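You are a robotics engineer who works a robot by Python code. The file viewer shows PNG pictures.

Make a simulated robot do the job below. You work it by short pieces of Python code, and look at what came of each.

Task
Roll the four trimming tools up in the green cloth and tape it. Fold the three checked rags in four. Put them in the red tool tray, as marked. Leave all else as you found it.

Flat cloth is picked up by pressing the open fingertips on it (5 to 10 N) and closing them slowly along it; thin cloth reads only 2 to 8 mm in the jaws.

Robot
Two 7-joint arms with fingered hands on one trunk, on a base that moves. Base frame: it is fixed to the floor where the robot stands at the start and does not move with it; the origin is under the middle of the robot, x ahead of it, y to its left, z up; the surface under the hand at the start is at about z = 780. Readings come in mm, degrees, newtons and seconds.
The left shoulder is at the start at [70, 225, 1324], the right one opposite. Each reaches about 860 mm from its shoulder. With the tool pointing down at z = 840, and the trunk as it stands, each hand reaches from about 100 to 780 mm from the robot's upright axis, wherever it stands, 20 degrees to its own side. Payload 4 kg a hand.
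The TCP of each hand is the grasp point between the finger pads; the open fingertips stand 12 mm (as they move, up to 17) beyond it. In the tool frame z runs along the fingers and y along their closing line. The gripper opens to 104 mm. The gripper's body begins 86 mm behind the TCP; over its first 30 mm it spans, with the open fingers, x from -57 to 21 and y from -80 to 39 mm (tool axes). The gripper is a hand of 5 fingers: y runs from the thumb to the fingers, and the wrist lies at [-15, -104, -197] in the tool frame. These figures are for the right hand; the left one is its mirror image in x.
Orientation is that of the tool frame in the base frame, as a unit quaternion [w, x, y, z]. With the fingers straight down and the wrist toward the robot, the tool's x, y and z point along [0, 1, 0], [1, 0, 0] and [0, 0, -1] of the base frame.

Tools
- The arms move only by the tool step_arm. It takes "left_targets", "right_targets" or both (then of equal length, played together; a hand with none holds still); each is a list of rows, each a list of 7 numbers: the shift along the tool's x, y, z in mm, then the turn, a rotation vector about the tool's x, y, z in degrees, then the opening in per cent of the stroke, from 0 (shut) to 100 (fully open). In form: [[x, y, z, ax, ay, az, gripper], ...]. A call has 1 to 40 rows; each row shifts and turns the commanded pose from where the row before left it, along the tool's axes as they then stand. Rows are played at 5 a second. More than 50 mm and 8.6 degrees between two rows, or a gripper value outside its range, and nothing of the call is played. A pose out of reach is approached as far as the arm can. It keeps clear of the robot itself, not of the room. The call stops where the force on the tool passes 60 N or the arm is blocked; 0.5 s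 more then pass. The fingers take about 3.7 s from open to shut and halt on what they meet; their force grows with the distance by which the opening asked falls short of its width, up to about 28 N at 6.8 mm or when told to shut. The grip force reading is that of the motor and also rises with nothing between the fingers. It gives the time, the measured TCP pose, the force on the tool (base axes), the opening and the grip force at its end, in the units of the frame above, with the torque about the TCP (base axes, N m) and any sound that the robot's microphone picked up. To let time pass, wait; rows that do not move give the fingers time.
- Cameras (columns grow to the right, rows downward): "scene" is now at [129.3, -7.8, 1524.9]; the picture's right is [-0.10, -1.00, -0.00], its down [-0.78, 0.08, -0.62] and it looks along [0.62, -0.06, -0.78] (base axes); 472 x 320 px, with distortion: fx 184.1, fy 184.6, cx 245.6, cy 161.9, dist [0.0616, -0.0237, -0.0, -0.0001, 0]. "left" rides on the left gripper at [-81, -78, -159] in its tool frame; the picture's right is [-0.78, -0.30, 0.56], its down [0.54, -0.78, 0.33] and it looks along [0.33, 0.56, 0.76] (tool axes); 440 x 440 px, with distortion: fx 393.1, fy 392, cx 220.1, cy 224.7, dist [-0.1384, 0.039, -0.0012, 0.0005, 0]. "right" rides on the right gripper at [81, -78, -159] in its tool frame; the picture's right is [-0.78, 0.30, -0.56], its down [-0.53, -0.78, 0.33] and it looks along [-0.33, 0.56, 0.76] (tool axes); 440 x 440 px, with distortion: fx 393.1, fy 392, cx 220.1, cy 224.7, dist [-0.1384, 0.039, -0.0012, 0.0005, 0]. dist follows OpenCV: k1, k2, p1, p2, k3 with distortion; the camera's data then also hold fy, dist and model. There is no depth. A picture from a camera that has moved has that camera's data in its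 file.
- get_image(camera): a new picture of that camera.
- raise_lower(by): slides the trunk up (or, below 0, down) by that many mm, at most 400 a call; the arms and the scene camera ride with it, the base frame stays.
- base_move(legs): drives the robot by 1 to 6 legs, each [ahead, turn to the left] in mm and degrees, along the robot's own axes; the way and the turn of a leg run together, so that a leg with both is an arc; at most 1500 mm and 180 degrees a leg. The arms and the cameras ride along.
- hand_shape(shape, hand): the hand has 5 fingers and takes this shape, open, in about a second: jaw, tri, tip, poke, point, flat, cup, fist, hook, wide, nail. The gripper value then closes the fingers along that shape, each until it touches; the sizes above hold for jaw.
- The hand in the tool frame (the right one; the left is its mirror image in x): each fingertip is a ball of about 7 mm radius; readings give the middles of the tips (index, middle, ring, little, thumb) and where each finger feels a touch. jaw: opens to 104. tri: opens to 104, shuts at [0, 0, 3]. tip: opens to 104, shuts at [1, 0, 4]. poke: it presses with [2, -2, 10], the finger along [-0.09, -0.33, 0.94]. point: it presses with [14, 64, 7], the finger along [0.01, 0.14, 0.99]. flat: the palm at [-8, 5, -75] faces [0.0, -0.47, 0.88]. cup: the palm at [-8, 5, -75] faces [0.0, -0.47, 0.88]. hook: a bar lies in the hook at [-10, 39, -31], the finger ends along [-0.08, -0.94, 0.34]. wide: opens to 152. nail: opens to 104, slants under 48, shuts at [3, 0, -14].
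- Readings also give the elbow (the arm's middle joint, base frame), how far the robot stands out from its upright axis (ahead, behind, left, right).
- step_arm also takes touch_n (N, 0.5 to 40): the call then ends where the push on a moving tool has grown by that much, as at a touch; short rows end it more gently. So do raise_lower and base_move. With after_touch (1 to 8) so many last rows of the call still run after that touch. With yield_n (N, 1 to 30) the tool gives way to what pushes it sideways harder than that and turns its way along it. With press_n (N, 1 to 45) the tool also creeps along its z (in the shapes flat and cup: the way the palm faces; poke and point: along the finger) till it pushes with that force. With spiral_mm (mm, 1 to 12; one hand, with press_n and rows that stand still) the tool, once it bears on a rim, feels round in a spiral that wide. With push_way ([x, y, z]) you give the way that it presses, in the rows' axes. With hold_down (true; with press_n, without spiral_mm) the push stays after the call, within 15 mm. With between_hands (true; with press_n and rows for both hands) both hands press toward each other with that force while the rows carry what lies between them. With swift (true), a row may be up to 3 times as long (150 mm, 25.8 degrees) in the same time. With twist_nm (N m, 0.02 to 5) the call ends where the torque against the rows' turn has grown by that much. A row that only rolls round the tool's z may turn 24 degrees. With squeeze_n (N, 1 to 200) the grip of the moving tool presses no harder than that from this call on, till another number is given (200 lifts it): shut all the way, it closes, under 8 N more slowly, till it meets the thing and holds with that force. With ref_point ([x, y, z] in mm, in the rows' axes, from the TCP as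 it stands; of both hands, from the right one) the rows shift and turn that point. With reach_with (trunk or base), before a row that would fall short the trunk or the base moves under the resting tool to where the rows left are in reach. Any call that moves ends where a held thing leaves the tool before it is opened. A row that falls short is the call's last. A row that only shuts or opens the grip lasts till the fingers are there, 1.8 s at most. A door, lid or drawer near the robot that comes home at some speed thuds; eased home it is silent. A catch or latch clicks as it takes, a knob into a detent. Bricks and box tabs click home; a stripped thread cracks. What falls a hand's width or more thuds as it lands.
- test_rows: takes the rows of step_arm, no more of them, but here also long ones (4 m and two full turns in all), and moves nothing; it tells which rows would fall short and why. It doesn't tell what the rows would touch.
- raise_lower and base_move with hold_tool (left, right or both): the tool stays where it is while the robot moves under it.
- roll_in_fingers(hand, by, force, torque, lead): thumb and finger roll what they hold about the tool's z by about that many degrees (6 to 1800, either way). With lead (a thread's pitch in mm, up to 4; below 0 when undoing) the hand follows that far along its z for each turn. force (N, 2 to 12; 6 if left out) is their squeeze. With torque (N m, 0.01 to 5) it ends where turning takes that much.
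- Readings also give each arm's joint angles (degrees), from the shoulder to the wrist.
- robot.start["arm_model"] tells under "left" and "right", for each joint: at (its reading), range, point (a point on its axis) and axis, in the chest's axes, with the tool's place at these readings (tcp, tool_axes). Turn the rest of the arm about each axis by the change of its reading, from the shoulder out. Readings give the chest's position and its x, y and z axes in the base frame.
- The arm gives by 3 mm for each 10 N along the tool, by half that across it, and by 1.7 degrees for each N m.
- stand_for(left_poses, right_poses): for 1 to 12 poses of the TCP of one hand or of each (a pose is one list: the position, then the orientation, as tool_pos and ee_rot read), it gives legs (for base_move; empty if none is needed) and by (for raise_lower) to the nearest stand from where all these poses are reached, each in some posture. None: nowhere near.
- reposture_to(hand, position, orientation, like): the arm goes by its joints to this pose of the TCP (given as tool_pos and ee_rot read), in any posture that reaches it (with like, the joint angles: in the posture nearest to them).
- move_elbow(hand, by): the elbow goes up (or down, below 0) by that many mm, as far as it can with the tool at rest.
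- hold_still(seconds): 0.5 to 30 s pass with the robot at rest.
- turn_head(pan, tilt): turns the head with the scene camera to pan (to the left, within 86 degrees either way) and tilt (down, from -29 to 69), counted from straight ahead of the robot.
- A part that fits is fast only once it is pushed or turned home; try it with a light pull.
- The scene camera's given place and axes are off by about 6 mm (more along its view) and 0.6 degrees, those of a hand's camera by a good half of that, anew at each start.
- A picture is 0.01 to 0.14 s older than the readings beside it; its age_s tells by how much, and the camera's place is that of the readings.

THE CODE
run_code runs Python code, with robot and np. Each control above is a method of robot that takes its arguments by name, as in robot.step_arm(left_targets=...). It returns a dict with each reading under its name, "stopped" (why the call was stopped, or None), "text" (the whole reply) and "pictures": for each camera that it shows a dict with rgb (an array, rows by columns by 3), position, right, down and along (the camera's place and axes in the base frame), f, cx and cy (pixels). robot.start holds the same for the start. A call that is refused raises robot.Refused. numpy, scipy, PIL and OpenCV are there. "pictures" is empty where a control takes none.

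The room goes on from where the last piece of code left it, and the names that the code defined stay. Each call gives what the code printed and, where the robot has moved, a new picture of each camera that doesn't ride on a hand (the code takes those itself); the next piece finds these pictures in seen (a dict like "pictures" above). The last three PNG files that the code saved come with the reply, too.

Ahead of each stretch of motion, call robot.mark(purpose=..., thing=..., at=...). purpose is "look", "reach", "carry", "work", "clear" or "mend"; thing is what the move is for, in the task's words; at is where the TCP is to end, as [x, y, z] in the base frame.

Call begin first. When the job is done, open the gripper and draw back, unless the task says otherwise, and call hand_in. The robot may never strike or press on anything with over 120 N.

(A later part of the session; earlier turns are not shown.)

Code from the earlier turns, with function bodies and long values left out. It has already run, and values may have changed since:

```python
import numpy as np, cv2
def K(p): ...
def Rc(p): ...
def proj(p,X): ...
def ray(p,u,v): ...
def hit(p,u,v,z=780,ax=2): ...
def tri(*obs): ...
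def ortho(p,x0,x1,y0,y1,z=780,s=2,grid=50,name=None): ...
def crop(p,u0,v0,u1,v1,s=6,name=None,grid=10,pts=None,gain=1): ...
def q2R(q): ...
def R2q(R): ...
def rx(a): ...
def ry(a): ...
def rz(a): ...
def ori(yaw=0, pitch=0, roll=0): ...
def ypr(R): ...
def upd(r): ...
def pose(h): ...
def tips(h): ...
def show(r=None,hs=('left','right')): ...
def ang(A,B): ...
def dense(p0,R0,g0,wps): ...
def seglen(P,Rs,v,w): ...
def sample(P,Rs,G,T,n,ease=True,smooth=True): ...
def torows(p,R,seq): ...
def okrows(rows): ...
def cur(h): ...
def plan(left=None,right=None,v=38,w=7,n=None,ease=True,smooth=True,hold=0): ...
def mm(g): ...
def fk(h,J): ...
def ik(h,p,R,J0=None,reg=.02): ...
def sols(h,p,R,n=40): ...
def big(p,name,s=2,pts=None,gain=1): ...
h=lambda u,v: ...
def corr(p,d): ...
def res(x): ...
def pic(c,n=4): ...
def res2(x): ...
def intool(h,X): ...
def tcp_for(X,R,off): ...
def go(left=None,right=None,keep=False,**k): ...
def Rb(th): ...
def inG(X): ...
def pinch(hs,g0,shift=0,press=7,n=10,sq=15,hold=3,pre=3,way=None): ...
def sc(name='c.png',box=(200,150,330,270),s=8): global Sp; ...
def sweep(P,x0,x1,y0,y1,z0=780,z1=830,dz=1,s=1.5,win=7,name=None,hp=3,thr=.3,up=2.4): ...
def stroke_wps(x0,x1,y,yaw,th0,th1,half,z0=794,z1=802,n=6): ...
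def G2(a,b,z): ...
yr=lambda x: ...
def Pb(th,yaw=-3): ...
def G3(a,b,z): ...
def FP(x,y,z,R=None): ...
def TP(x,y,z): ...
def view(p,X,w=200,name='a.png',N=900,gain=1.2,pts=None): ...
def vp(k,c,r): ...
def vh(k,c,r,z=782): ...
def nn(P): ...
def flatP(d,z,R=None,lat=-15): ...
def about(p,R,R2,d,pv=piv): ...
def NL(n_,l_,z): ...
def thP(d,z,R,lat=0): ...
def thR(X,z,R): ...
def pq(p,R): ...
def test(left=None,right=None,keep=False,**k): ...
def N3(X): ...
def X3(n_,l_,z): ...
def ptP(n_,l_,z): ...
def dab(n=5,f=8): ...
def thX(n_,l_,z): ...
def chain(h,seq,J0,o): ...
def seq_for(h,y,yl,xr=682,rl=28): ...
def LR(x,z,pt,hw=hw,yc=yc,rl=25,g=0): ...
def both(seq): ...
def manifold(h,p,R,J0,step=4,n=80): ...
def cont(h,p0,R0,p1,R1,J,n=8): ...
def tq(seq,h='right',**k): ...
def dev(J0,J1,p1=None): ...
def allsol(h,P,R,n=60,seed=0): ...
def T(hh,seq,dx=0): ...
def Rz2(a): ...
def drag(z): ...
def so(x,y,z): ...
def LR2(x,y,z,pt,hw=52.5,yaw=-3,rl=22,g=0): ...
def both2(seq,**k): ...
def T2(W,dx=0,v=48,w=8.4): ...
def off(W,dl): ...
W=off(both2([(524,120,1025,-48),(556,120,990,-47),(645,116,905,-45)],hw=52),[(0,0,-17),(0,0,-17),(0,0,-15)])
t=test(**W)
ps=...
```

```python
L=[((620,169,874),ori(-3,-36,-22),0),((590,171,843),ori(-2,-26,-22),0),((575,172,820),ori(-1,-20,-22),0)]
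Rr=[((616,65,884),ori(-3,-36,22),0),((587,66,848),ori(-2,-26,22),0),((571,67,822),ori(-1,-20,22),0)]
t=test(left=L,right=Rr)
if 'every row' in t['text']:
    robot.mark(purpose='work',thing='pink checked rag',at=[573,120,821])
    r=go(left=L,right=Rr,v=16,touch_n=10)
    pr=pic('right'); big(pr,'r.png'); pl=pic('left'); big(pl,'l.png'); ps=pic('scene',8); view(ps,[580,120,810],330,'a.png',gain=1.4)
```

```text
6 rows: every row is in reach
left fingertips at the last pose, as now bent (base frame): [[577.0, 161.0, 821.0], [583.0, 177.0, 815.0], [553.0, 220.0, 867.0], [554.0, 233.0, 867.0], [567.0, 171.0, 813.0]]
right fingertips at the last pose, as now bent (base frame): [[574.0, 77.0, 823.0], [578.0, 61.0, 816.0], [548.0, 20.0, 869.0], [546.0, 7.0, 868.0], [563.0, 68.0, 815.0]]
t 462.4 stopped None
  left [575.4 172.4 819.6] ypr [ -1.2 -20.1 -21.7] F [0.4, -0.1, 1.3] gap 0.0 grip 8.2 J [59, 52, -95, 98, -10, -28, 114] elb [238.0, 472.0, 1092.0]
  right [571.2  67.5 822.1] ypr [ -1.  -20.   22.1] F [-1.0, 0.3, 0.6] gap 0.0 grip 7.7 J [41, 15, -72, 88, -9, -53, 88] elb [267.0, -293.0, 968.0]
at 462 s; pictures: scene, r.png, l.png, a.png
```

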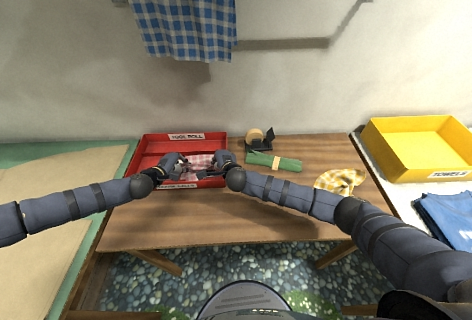

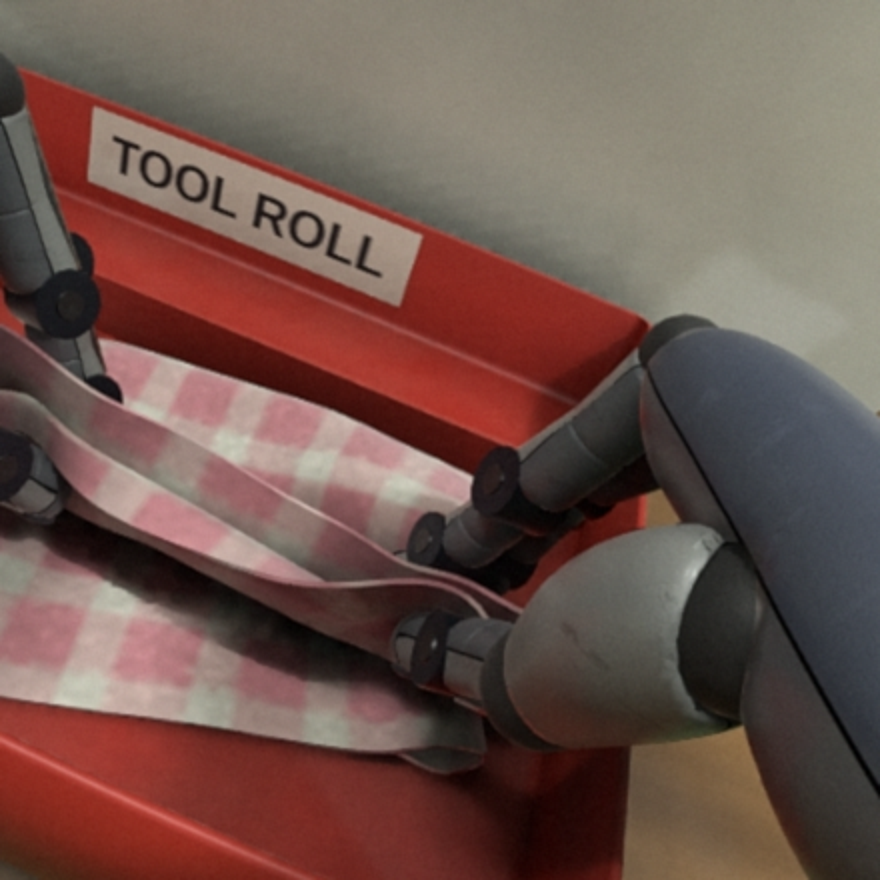

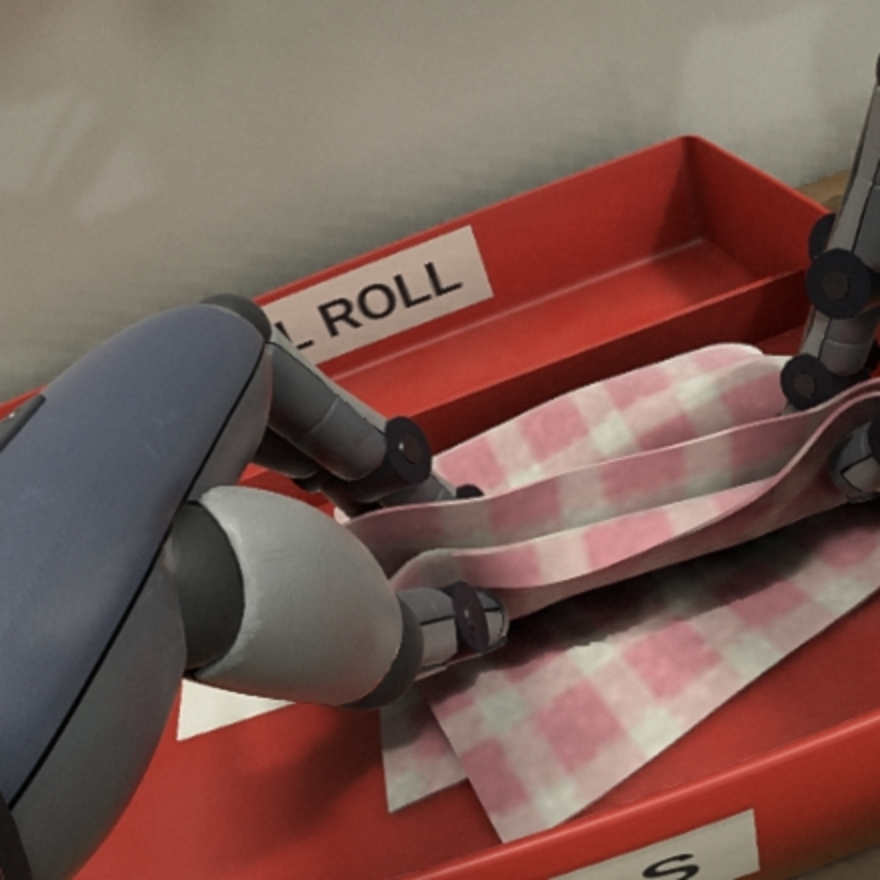

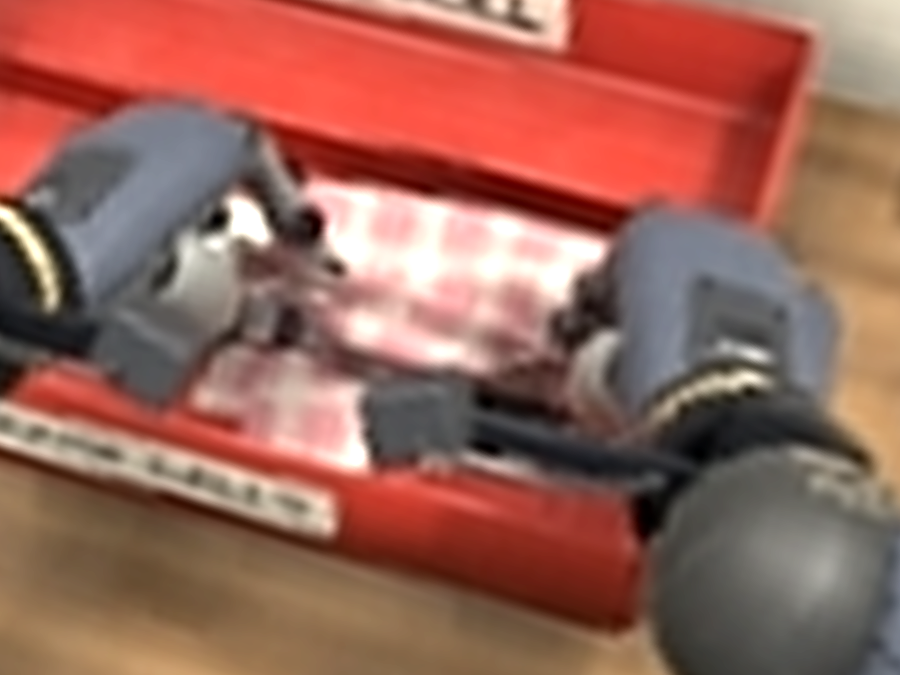

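```python
robot.mark(purpose='clear',thing='pink checked rag',at=[520,120,930])
L=[((572,172,821),ori(-1,-16,-22),28)]; Rr=[((570,67,823),ori(-1,-16,22),28)]
r=go(left=L,right=Rr,n=6,ease=False,quiet=True)
L=[((552,176,836),ori(-1,-13,-22),32),((535,185,870),ori(-1,-15,-22),36),((520,205,950),ori(0,-25,-22),45)]
Rr=[((552,65,838),ori(-1,-13,22),32),((535,58,870),ori(-1,-15,22),36),((520,30,950),ori(0,-25,22),45)]
r=go(left=L,right=Rr,v=18,keep=True)
pr=pic('right'); big(pr,'r.png'); pl=pic('left'); big(pl,'l.png'); ps=pic('scene',8); view(ps,[580,120,810],330,'a.png',gain=1.2)
```

```text
t 466.6 stopped None
  left [519.7 205.3 950.5] ypr [  0.1 -24.8 -22.2] F [0.2, 1.6, 1.9] gap 46.2 grip 0.1 J [71, 71, -97, 124, -1, -36, 107] elb [173.0, 528.9, 1164.0]
  right [520.   29.7 950. ] ypr [  0.  -25.1  21.5] F [-2.1, -0.9, -1.3] gap 45.8 grip 0.0 J [45, 25, -69, 116, -3, -70, 84] elb [273.0, -350.0, 998.0]
at 467 s; pictures: scene, r.png, l.png, a.png
```

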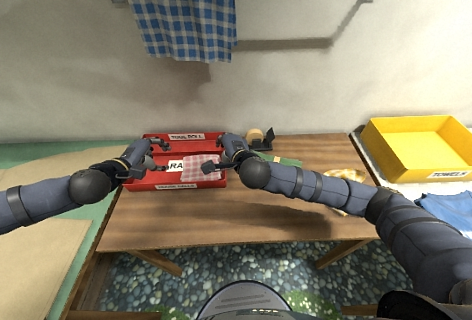

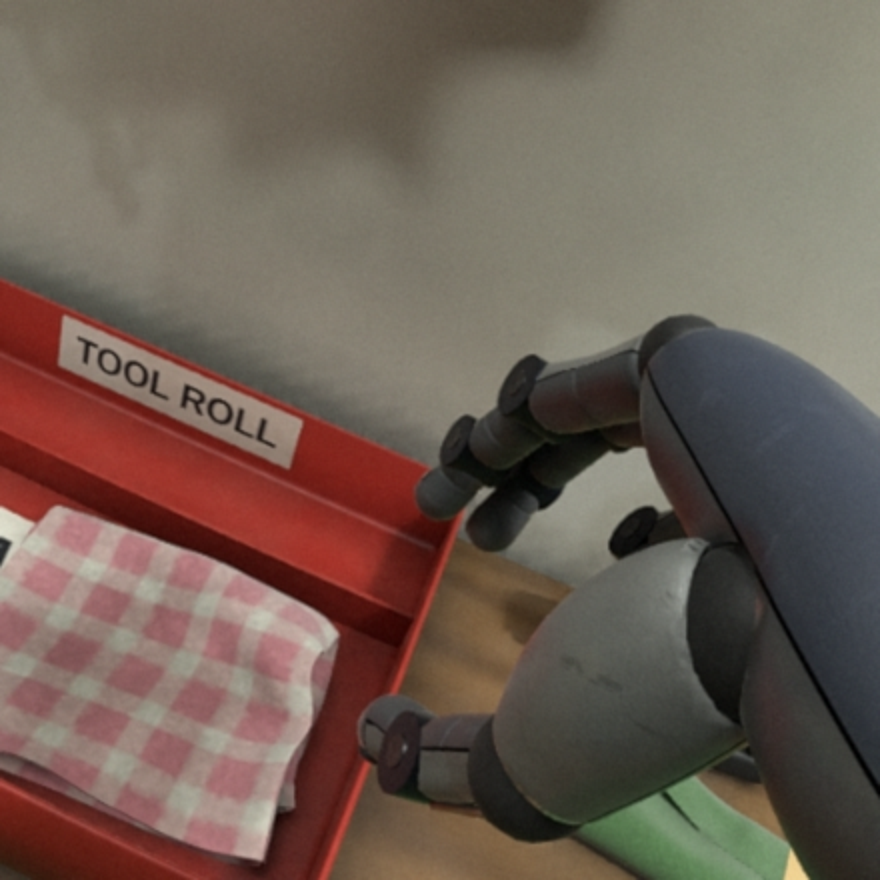

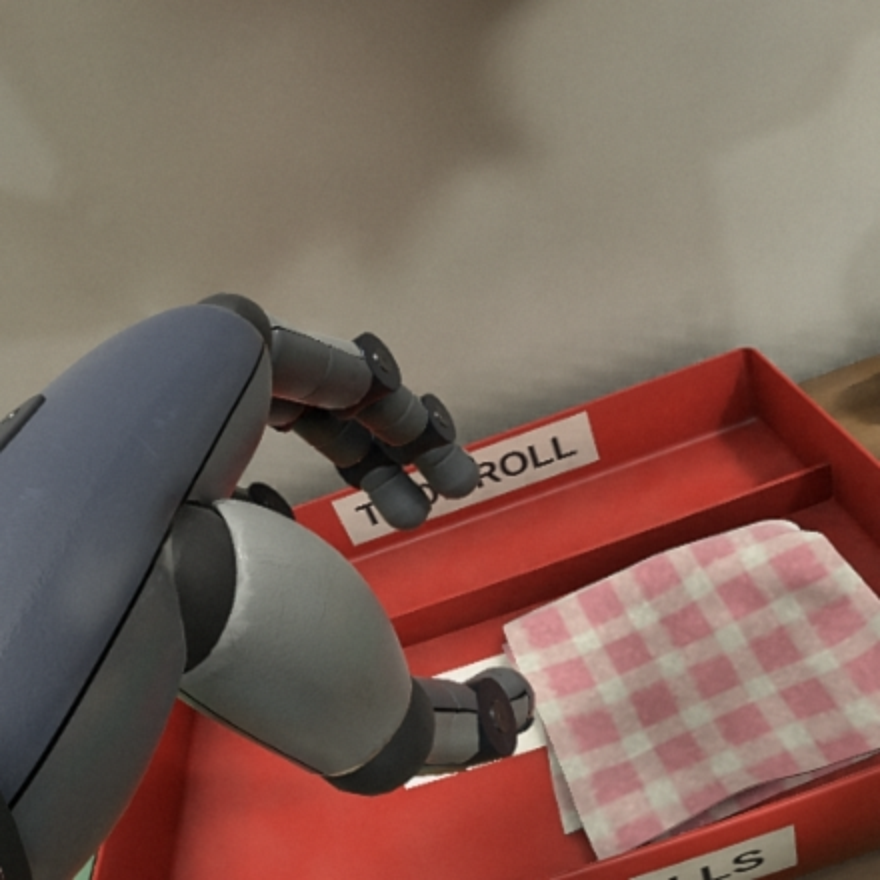

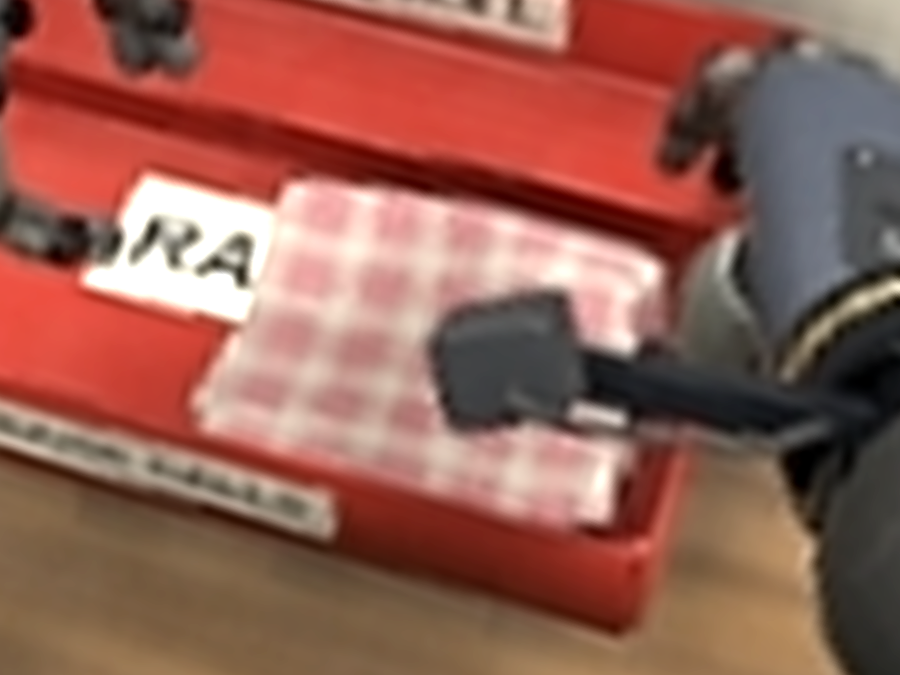

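```python
print([hit(pl,*h(*q),795).round().tolist() for q in[(598,860),(503,628),(822,533)]],[hit(pr,*h(*q),797).round().tolist() for q in[(263,863),(340,635),(55,507)]],hit(pr,*h(293,810),790).round())
BL=ori(0,-135,-20); BR=ori(0,-135,20)
W=dict(left=[((535,210,1030),ori(0,-75,-21),45),((528,203,1158),BL,45)],right=[((525,0,1030),ori(0,-75,21),45),((510,-20,1142),BR,45)])
T2(W)
W2=dict(left=W['left']+[((570,187,1205),BL,45),((540,187,1215),ori(0,-110,-22),0),((530,100,1200),ori(0,-70,-25),0),((480,-42,1100),ori(0,-52,-25),0)],right=W['right']+[((552,-5,1188),BR,45),((535,-5,1205),ori(0,-110,22),0),((530,-100,1200),ori(0,-70,25),0),((480,-242,1100),ori(0,-52,25),0)])
T2(W2)
```

```text
[[523.0, 200.0, 795.0], [654.0, 205.0, 795.0], [633.0, 44.0, 795.0]] [[525.0, 46.0, 797.0], [647.0, 51.0, 797.0], [653.0, 206.0, 797.0]] [555.  42. 790.]
0 14 ['every row is in reach']
0 33 ['every row is in reach']
at 467 s; pictures: scene
```

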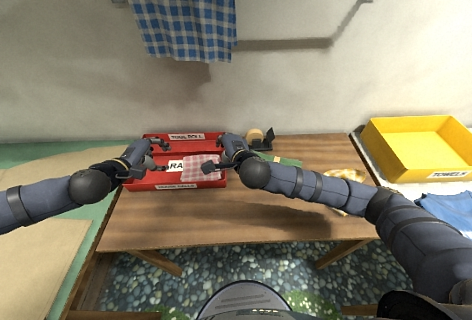

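```python
robot.mark(purpose='reach',thing='blue checked rag',at=[690,90,1195])
r=go(**W)
pr=pic('right'); big(pr,'r.png'); pl=pic('left'); big(pl,'l.png'); ps=pic('scene',8); view(ps,[690,90,1230],380,'a.png',gain=1.3)
```

```text
t 470.7 stopped None
  left [ 527.4  202.  1157. ] ypr [-179.8  -44.7  159.7] F [-0.4, 3.7, 1.2] gap 46.2 grip 0.0 J [55, 48, -84, 86, -121, -96, 150] elb [246.0, 457.0, 1075.0]
  right [ 509.8  -20.3 1142.3] ypr [-179.6  -45.2 -160.2] F [-2.8, -2.7, -2.6] gap 46.0 grip 0.0 J [49, 26, -79, 84, -129, -84, 135] elb [284.0, -351.0, 1010.0]
at 471 s; pictures: scene, r.png, l.png, a.png
```

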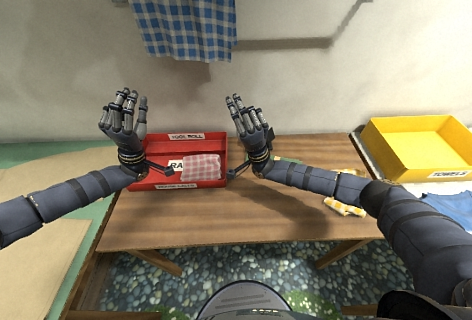

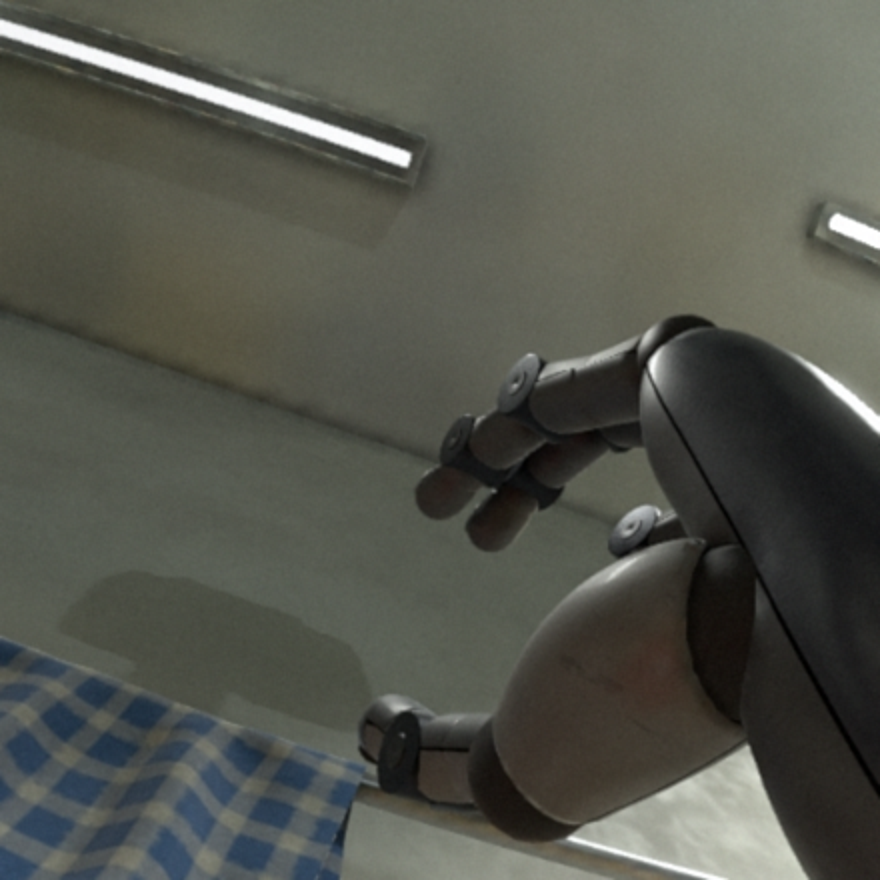

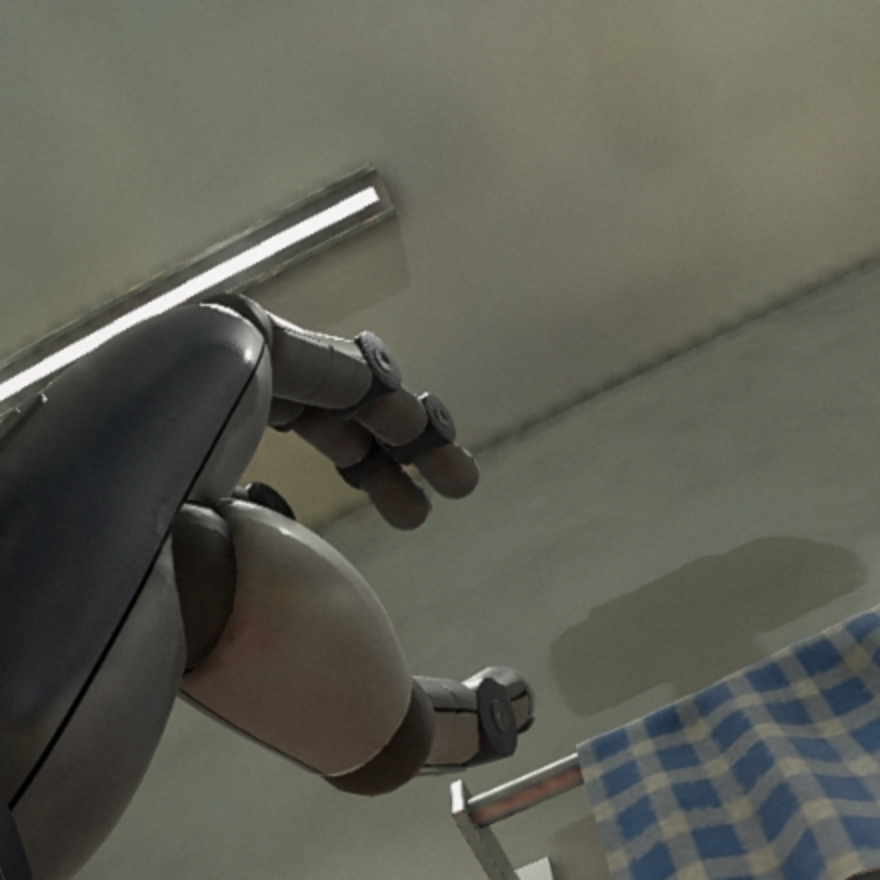

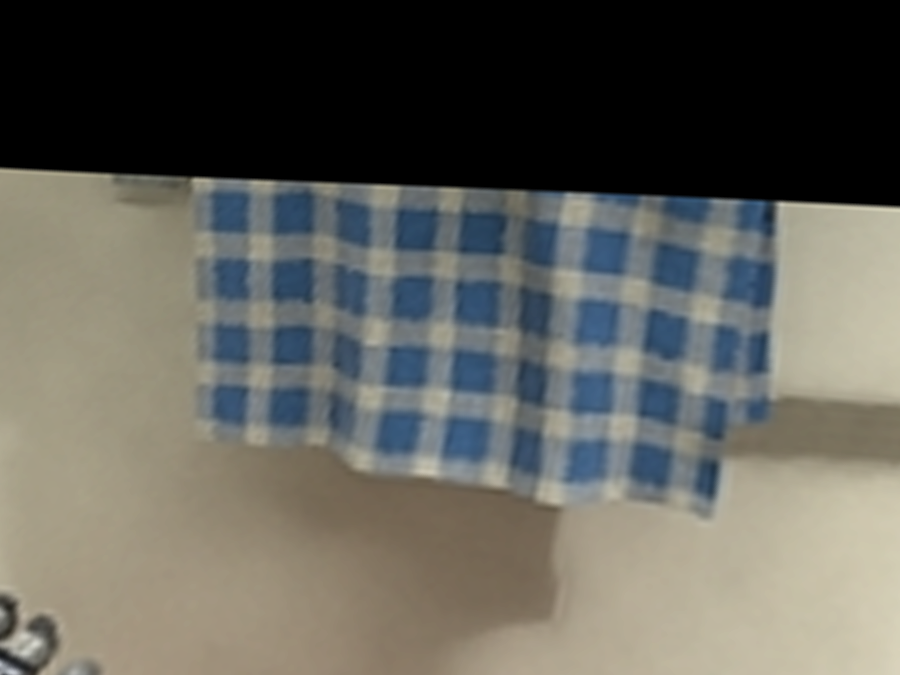

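```python
ps0=ps; oL=vp('a',197,438); oR=vp('a',712,518); oRb=vp('a',772,424)
r=upd(robot.base_move(legs=[[115,0]])); show(r)
pr=pic('right'); big(pr,'r.png'); pl=pic('left'); big(pl,'l.png'); ps=pic('scene',8); view(ps,[690,90,1200],380,'a.png',gain=1.3)
```

```text
t 472.3 stopped None
  left [ 642.6  201.5 1156.6] ypr [-179.9  -45.   159.8] F [1.3, 1.8, 1.2] gap 46.2 grip 0.0 J [55, 48, -84, 86, -121, -96, 150] elb [359.0, 457.0, 1075.0]
  right [ 625.5  -20.7 1141.2] ypr [-179.6  -45.3 -160.2] F [-2.5, -1.8, -3.3] gap 46.0 grip 0.0 J [49, 26, -79, 84, -129, -84, 135] elb [397.0, -351.0, 1010.0]
at 472 s; pictures: scene, r.png, l.png, a.png
```

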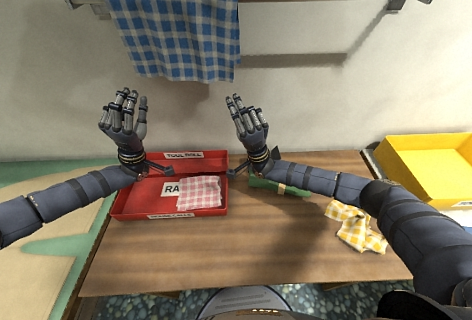

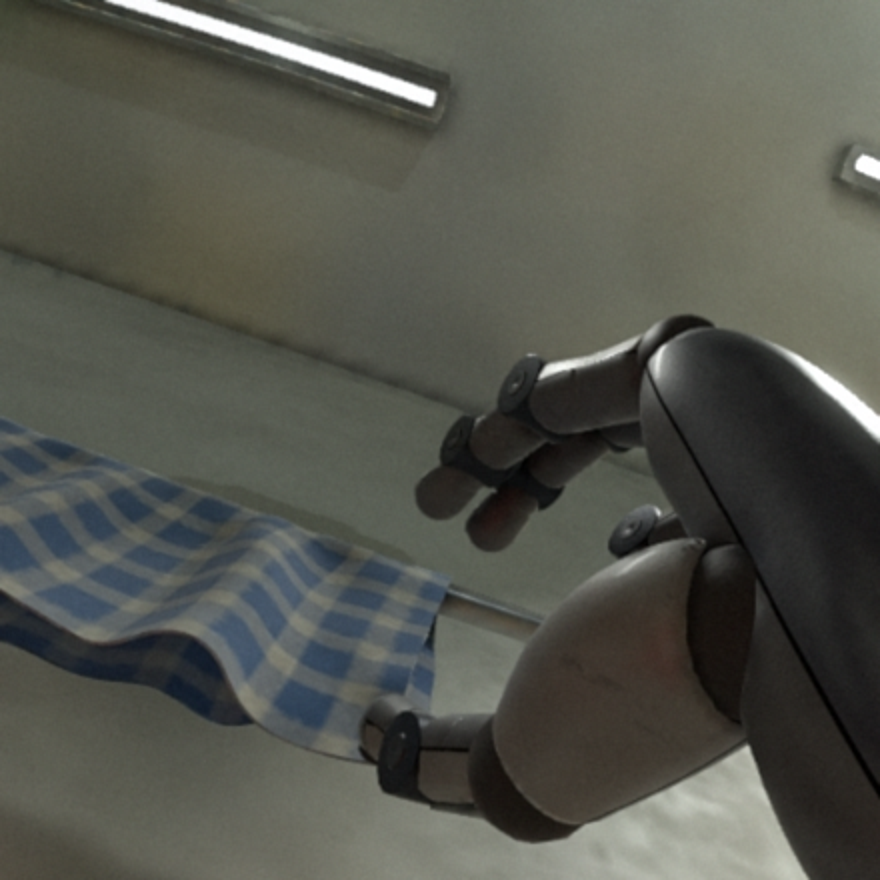

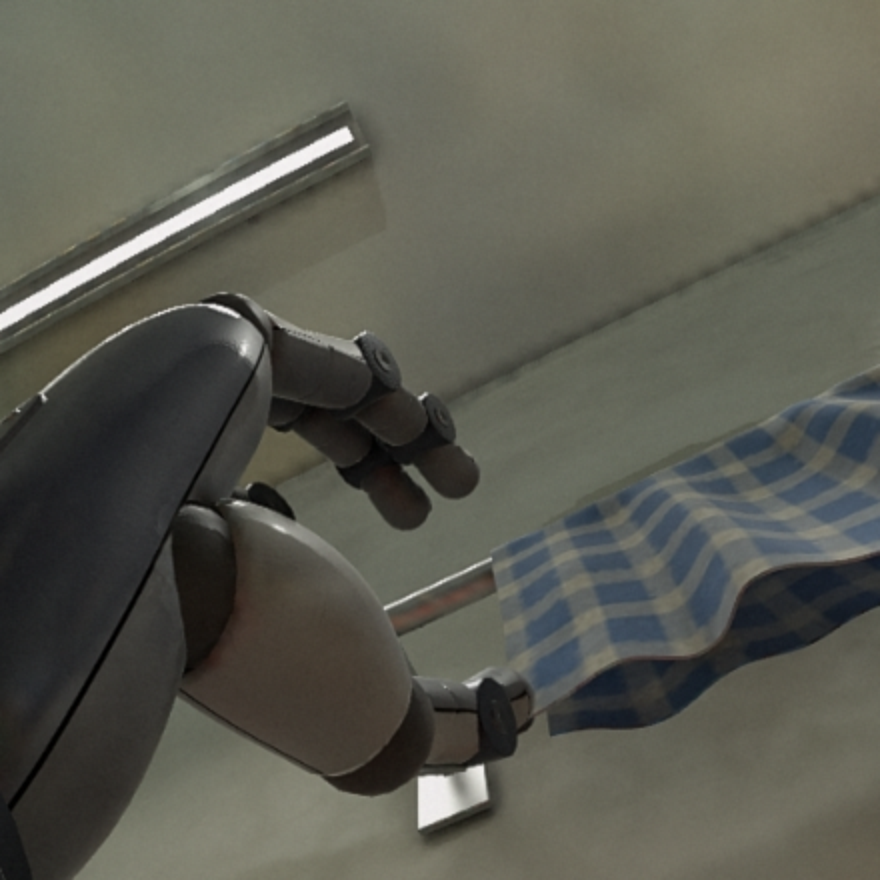

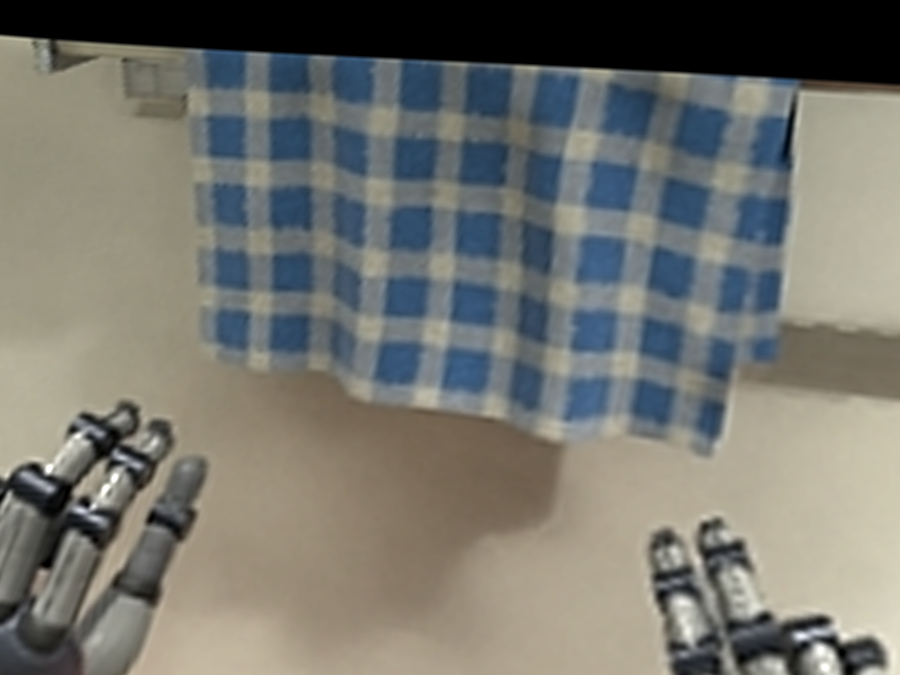

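```python
print('Lf',tri((pl,*h(530,717)),vp('a',203,352),oL))
print('L in',tri((pl,*h(585,682)),vp('a',255,368)), tri((pl,*h(620,661)),vp('a',262,370)))
print('Rf',tri((pr,*h(385,763)),vp('a',712,455),oR))
print('R in',tri((pr,*h(335,756)),vp('a',682,449)),tri((pr,*h(290,742)),vp('a',655,443)))
for y in(206,212): print('Lb',hit(pl,*h(552,736),y,1).round(),hit(pl,*h(620,730),y-22,1).round())
print('Rb',tri(oRb,vp('a',778,362)),[hit(*vp('a',778,362),x,0).round() for x in(695,705)], 'back edge R',[hit(pr,*h(235,724),z).round() for z in(1195,1205)])
print(tips('left').round(),tips('right').round())
```

```text
Lf (array([ 696.9,  203.8, 1177. ]), [4.2, 2.8, 3.2])
L in (array([ 693.6,  180.4, 1175.3]), [0.8, 0.8]) (array([ 690.6,  172.2, 1175.9]), [2.8, 2.8])
Rf (array([ 684.4,  -23.9, 1158.3]), [2.8, 1.8, 1.2])
R in (array([ 688.2,  -11.4, 1158.5]), [1.5, 1.5]) (array([ 689.9,    0.9, 1159.3]), [0.5, 0.5])
Lb [ 797.  206. 1315.] [507. 184. 875.]
Lb [ 853.  212. 1400.] [330. 190. 617.]
Rb (array([ 713.8,  -46.6, 1190.7]), [0.1, 0.1]) [array([ 695.,  -45., 1199.]), array([ 705.,  -46., 1195.])] back edge R [array([ 716.,   19., 1195.]), array([ 723.,   20., 1205.])]
[[ 622.  191. 1178.]
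 [ 626.  208. 1182.]
 [ 616.  244. 1120.]
 [ 615.  256. 1119.]
 [ 666.  200. 1137.]] [[ 606.  -11. 1163.]
 [ 608.  -27. 1168.]
 [ 600.  -63. 1106.]
 [ 599.  -76. 1103.]
 [ 649.  -19. 1121.]]
at 472 s; pictures: none, as the robot has not moved
```

```python
for x in(710,718,726): print(x,hit(pl,*h(552,736),x,0).round(),hit(pl,*h(630,730),x,0).round())
gl=np.array([692,183,1195.]); gr=np.array([687,-5,1179.])
L=[(gl-BL[:,2]*28+[0,0,-3],BL,40),(gl,BL,36)]; Rr=[(gr-BR[:,2]*28+[0,0,-3],BR,40),(gr,BR,36)]
t=test(left=L,right=Rr)
```

```text
710 [ 710.  197. 1181.] [ 710.  175. 1170.]
718 [ 718.  197. 1194.] [ 718.  174. 1181.]
726 [ 726.  198. 1206.] [ 726.  174. 1193.]
3 rows: every row is in reach
left fingertips at the last pose, as now bent (base frame): [[670.0, 173.0, 1217.0], [674.0, 190.0, 1222.0], [664.0, 225.0, 1160.0], [664.0, 238.0, 1158.0], [714.0, 182.0, 1176.0]]
right fingertips at the last pose, as now bent (base frame): [[665.0, 5.0, 1202.0], [669.0, -12.0, 1206.0], [660.0, -48.0, 1144.0], [659.0, -60.0, 1142.0], [710.0, -4.0, 1160.0]]
at 472 s; pictures: scene
```

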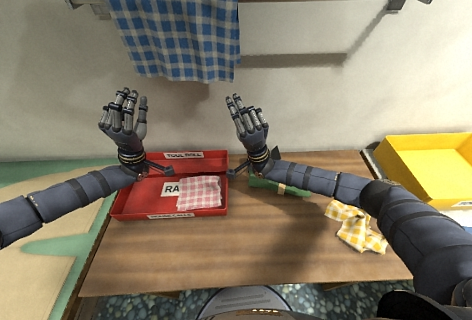

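```python
r=go(left=L,right=Rr,n=6)
pr=pic('right'); big(pr,'r.png'); pl=pic('left'); big(pl,'l.png')
```

```text
t 473.9 stopped None
  left [ 690.7  182.7 1196. ] ypr [179.9 -44.8 159.8] F [-0.6, 2.7, 0.9] gap 38.6 grip 0.1 J [61, 42, -82, 79, -118, -91, 154] elb [391.0, 432.0, 1083.0]
  right [ 686.    -4.8 1179.9] ypr [-179.6  -45.2 -160.2] F [-2.0, -1.6, -4.5] gap 38.0 grip 0.2 J [56, 19, -77, 73, -126, -82, 142] elb [430.0, -316.0, 1033.0]
at 474 s; pictures: scene, r.png, l.png
```

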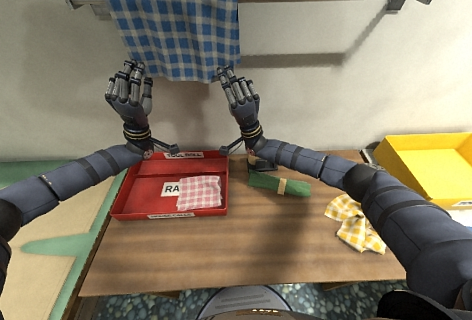

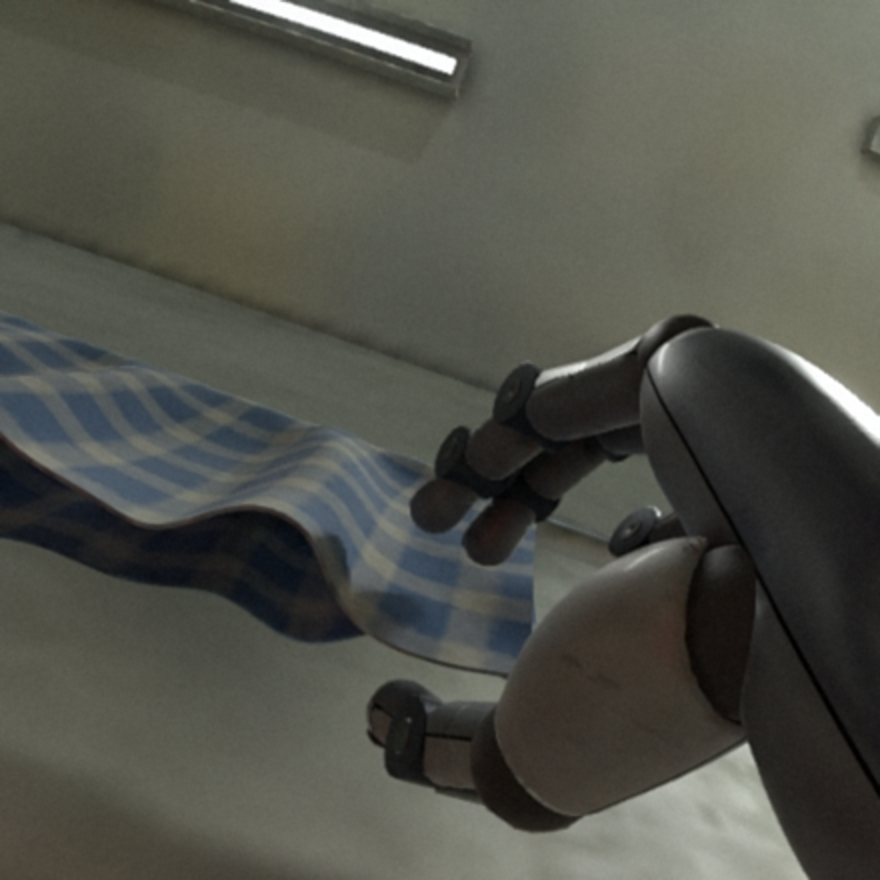

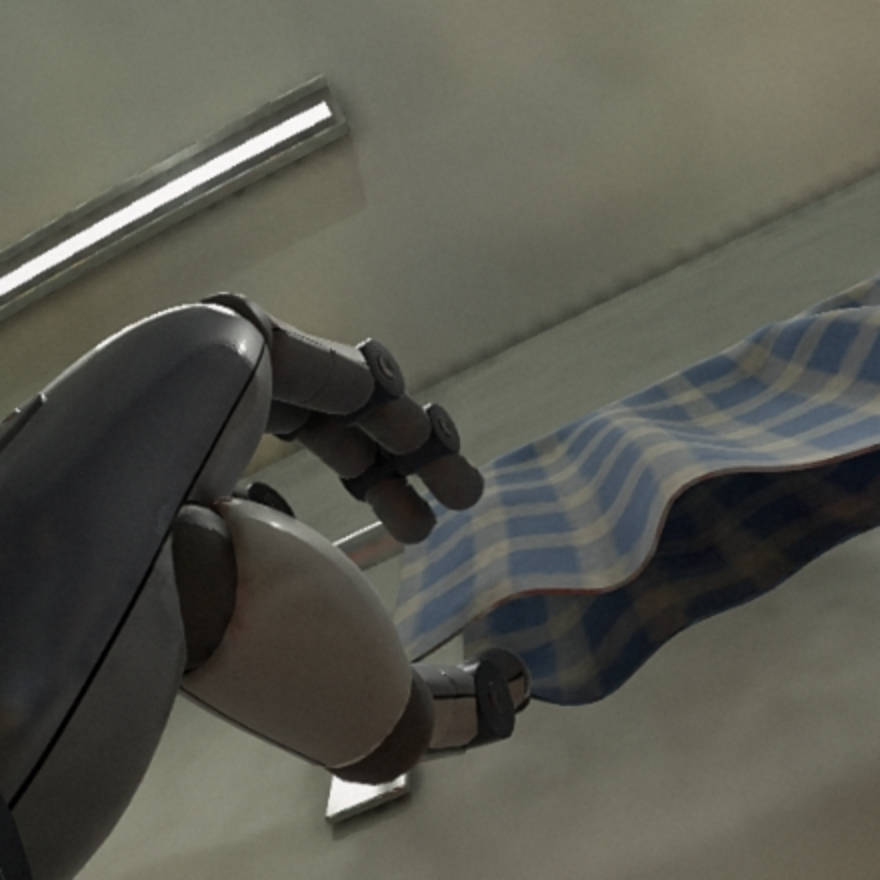

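```python
r=go(left=[(gl,BL,0)],right=[(gr,BR,0)],n=9,ease=False,hold=2,keep=True,squeeze_n=8)
robot.mark(purpose='carry',thing='blue checked rag',at=[620,88,1225])
L=[((660,184,1212),ori(0,-122,-21),0),((625,187,1232),ori(0,-105,-22),0)]; Rr=[((657,-6,1198),ori(0,-122,21),0),((622,-12,1222),ori(0,-105,22),0)]
t=test(left=L,right=Rr)
if 'every row' in t['text']:
    r=go(left=L,right=Rr,v=20)
    pr=pic('right'); big(pr,'r.png'); pl=pic('left'); big(pl,'l.png'); ps=pic('scene'); view(ps,[660,90,1230],400,'a.png',gain=1.3)
```

```text
t 478.9 stopped None
  left [ 690.5  182.7 1195.8] ypr [-179.9  -44.9  159.9] F [-0.7, 3.0, 0.9] gap 9.5 grip 7.7 J [61, 42, -82, 79, -118, -91, 154] elb [391.0, 432.0, 1083.0]
  right [ 685.9   -5.1 1179.8] ypr [-179.6  -45.2 -160.2] F [-2.0, -1.2, -4.4] gap 8.4 grip 7.7 J [56, 19, -77, 73, -126, -82, 142] elb [430.0, -316.0, 1033.0]
   * left_mean force: [-0.49, 2.94, 0.96]
   * right_mean force: [-2.09, -1.39, -4.44]
7 rows: every row is in reach
left fingertips at the last pose, as now bent (base frame): [[622.0, 179.0, 1240.0], [628.0, 195.0, 1241.0], [577.0, 235.0, 1214.0], [577.0, 248.0, 1213.0], [625.0, 186.0, 1228.0]]
right fingertips at the last pose, as now bent (base frame): [[619.0, -3.0, 1230.0], [624.0, -18.0, 1232.0], [574.0, -59.0, 1204.0], [573.0, -72.0, 1202.0], [623.0, -10.0, 1218.0]]
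t 480.8 stopped None
  left [ 624.6  187.5 1232.2] ypr [-179.1  -75.   157. ] F [-0.7, 3.3, 1.2] gap 9.3 grip 8.2 J [59, 67, -79, 123, -90, -63, 140] elb [295.0, 520.0, 1135.0]
  right [ 621.3  -11.5 1221.4] ypr [ 179.   -74.6 -157.3] F [-3.2, -1.0, -3.5] gap 8.4 grip 8.1 J [46, 32, -66, 118, -89, -52, 109] elb [377.0, -387.0, 1013.0]
at 483 s; pictures: scene, r.png, l.png, a.png
```

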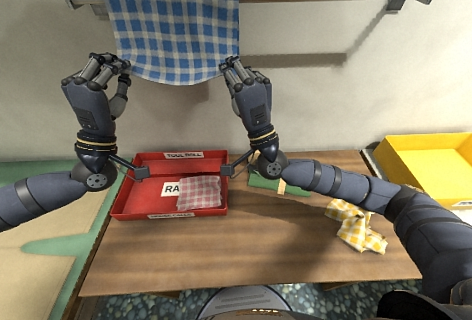

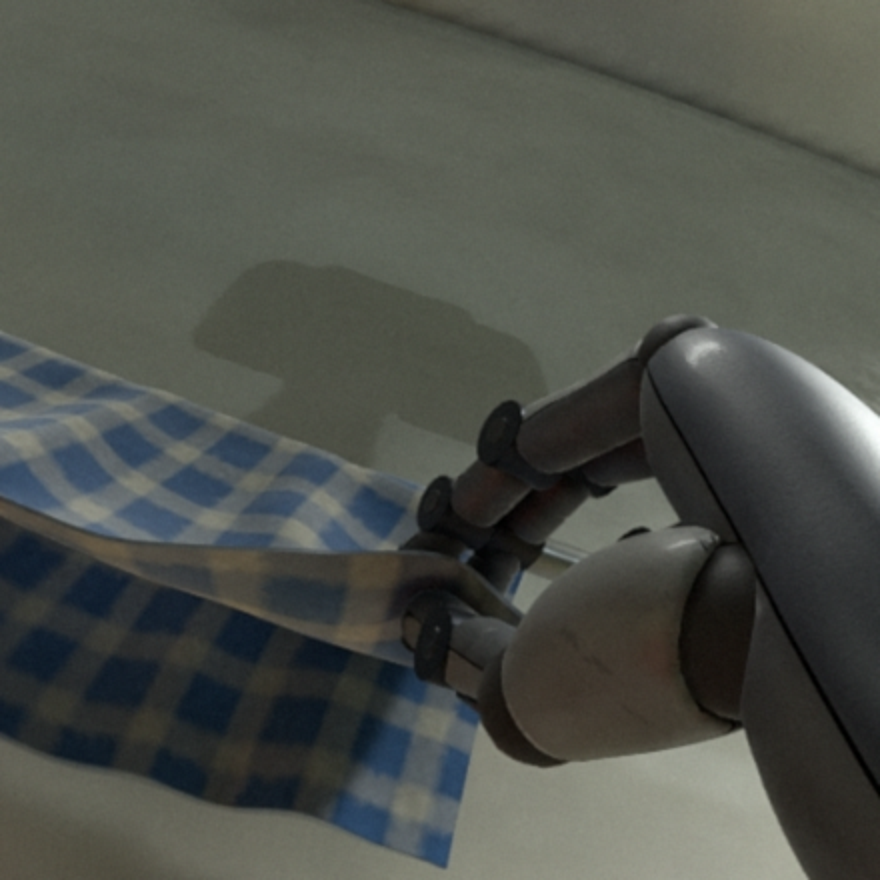

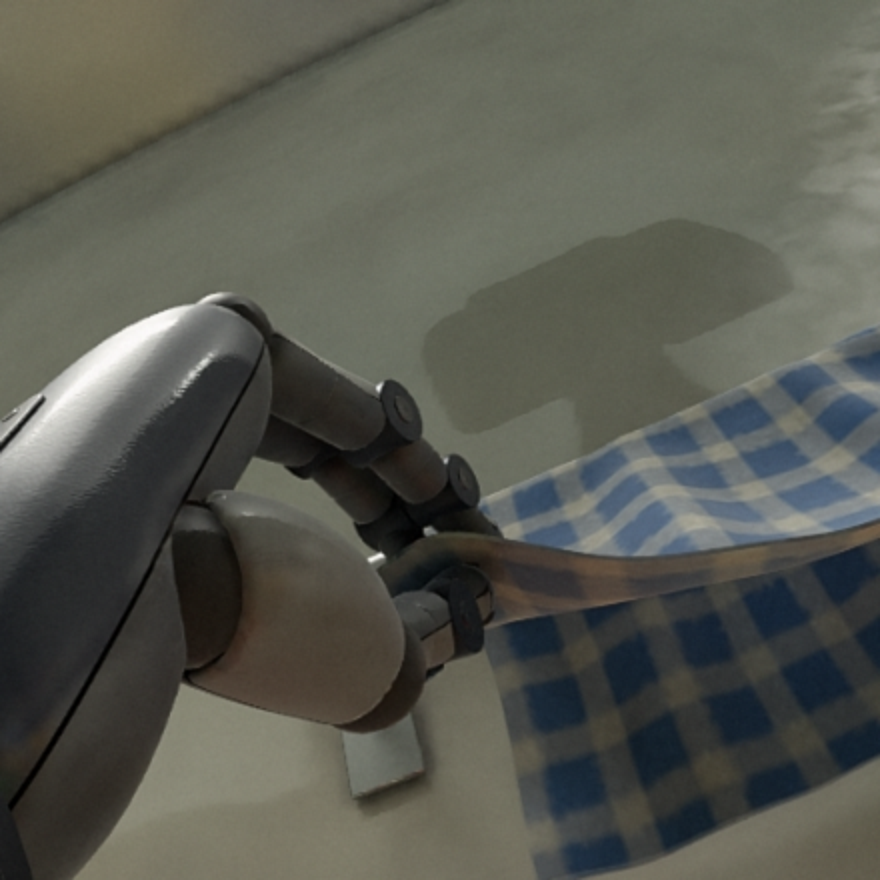

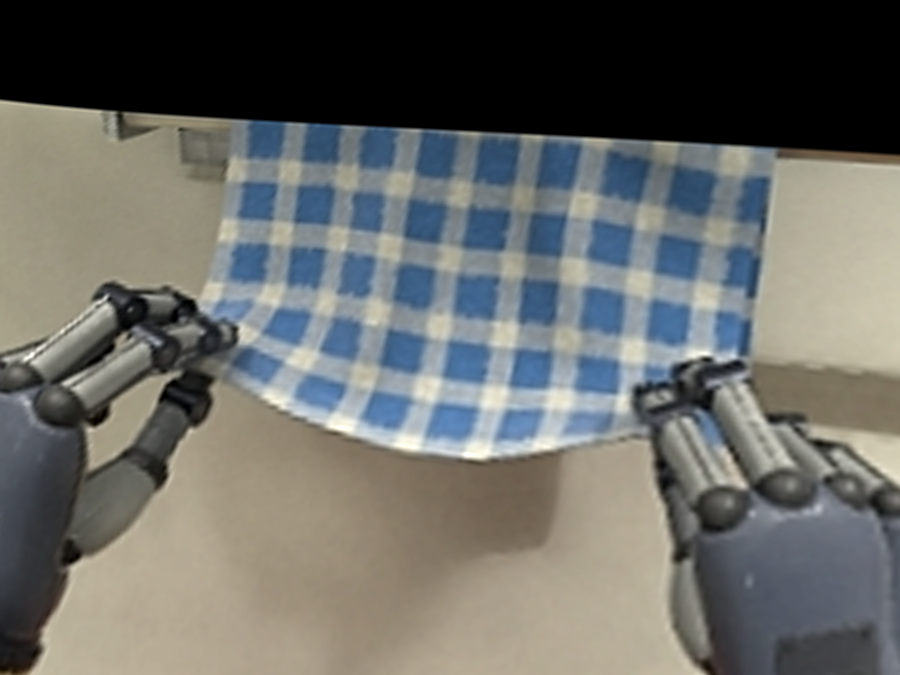

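```python
robot.mark(purpose='carry',thing='blue checked rag',at=[400,88,1227])
r=upd(robot.base_move(legs=[[-228,0]])); show(r); print(r['robot x, y, heading'])
pr=pic('right'); big(pr,'r.png'); ps=pic('scene'); view(ps,[420,90,1100],600,'a.png',gain=1.3)
```

```text
t 485.0 stopped None
  left [ 397.   188.1 1232.8] ypr [-179.5  -74.7  157.5] F [-0.2, 3.6, 2.9] gap 9.3 grip 7.7 J [59, 67, -79, 123, -90, -63, 140] elb [69.0, 520.0, 1134.0]
  right [ 393.8  -10.7 1222.4] ypr [ 179.2  -74.6 -157.5] F [-2.4, -2.4, -2.5] gap 8.4 grip 7.8 J [46, 32, -66, 118, -89, -52, 109] elb [151.0, -386.0, 1013.0]
[-131.8, 3.6, -0.7]
at 487 s; pictures: scene, r.png, a.png
```

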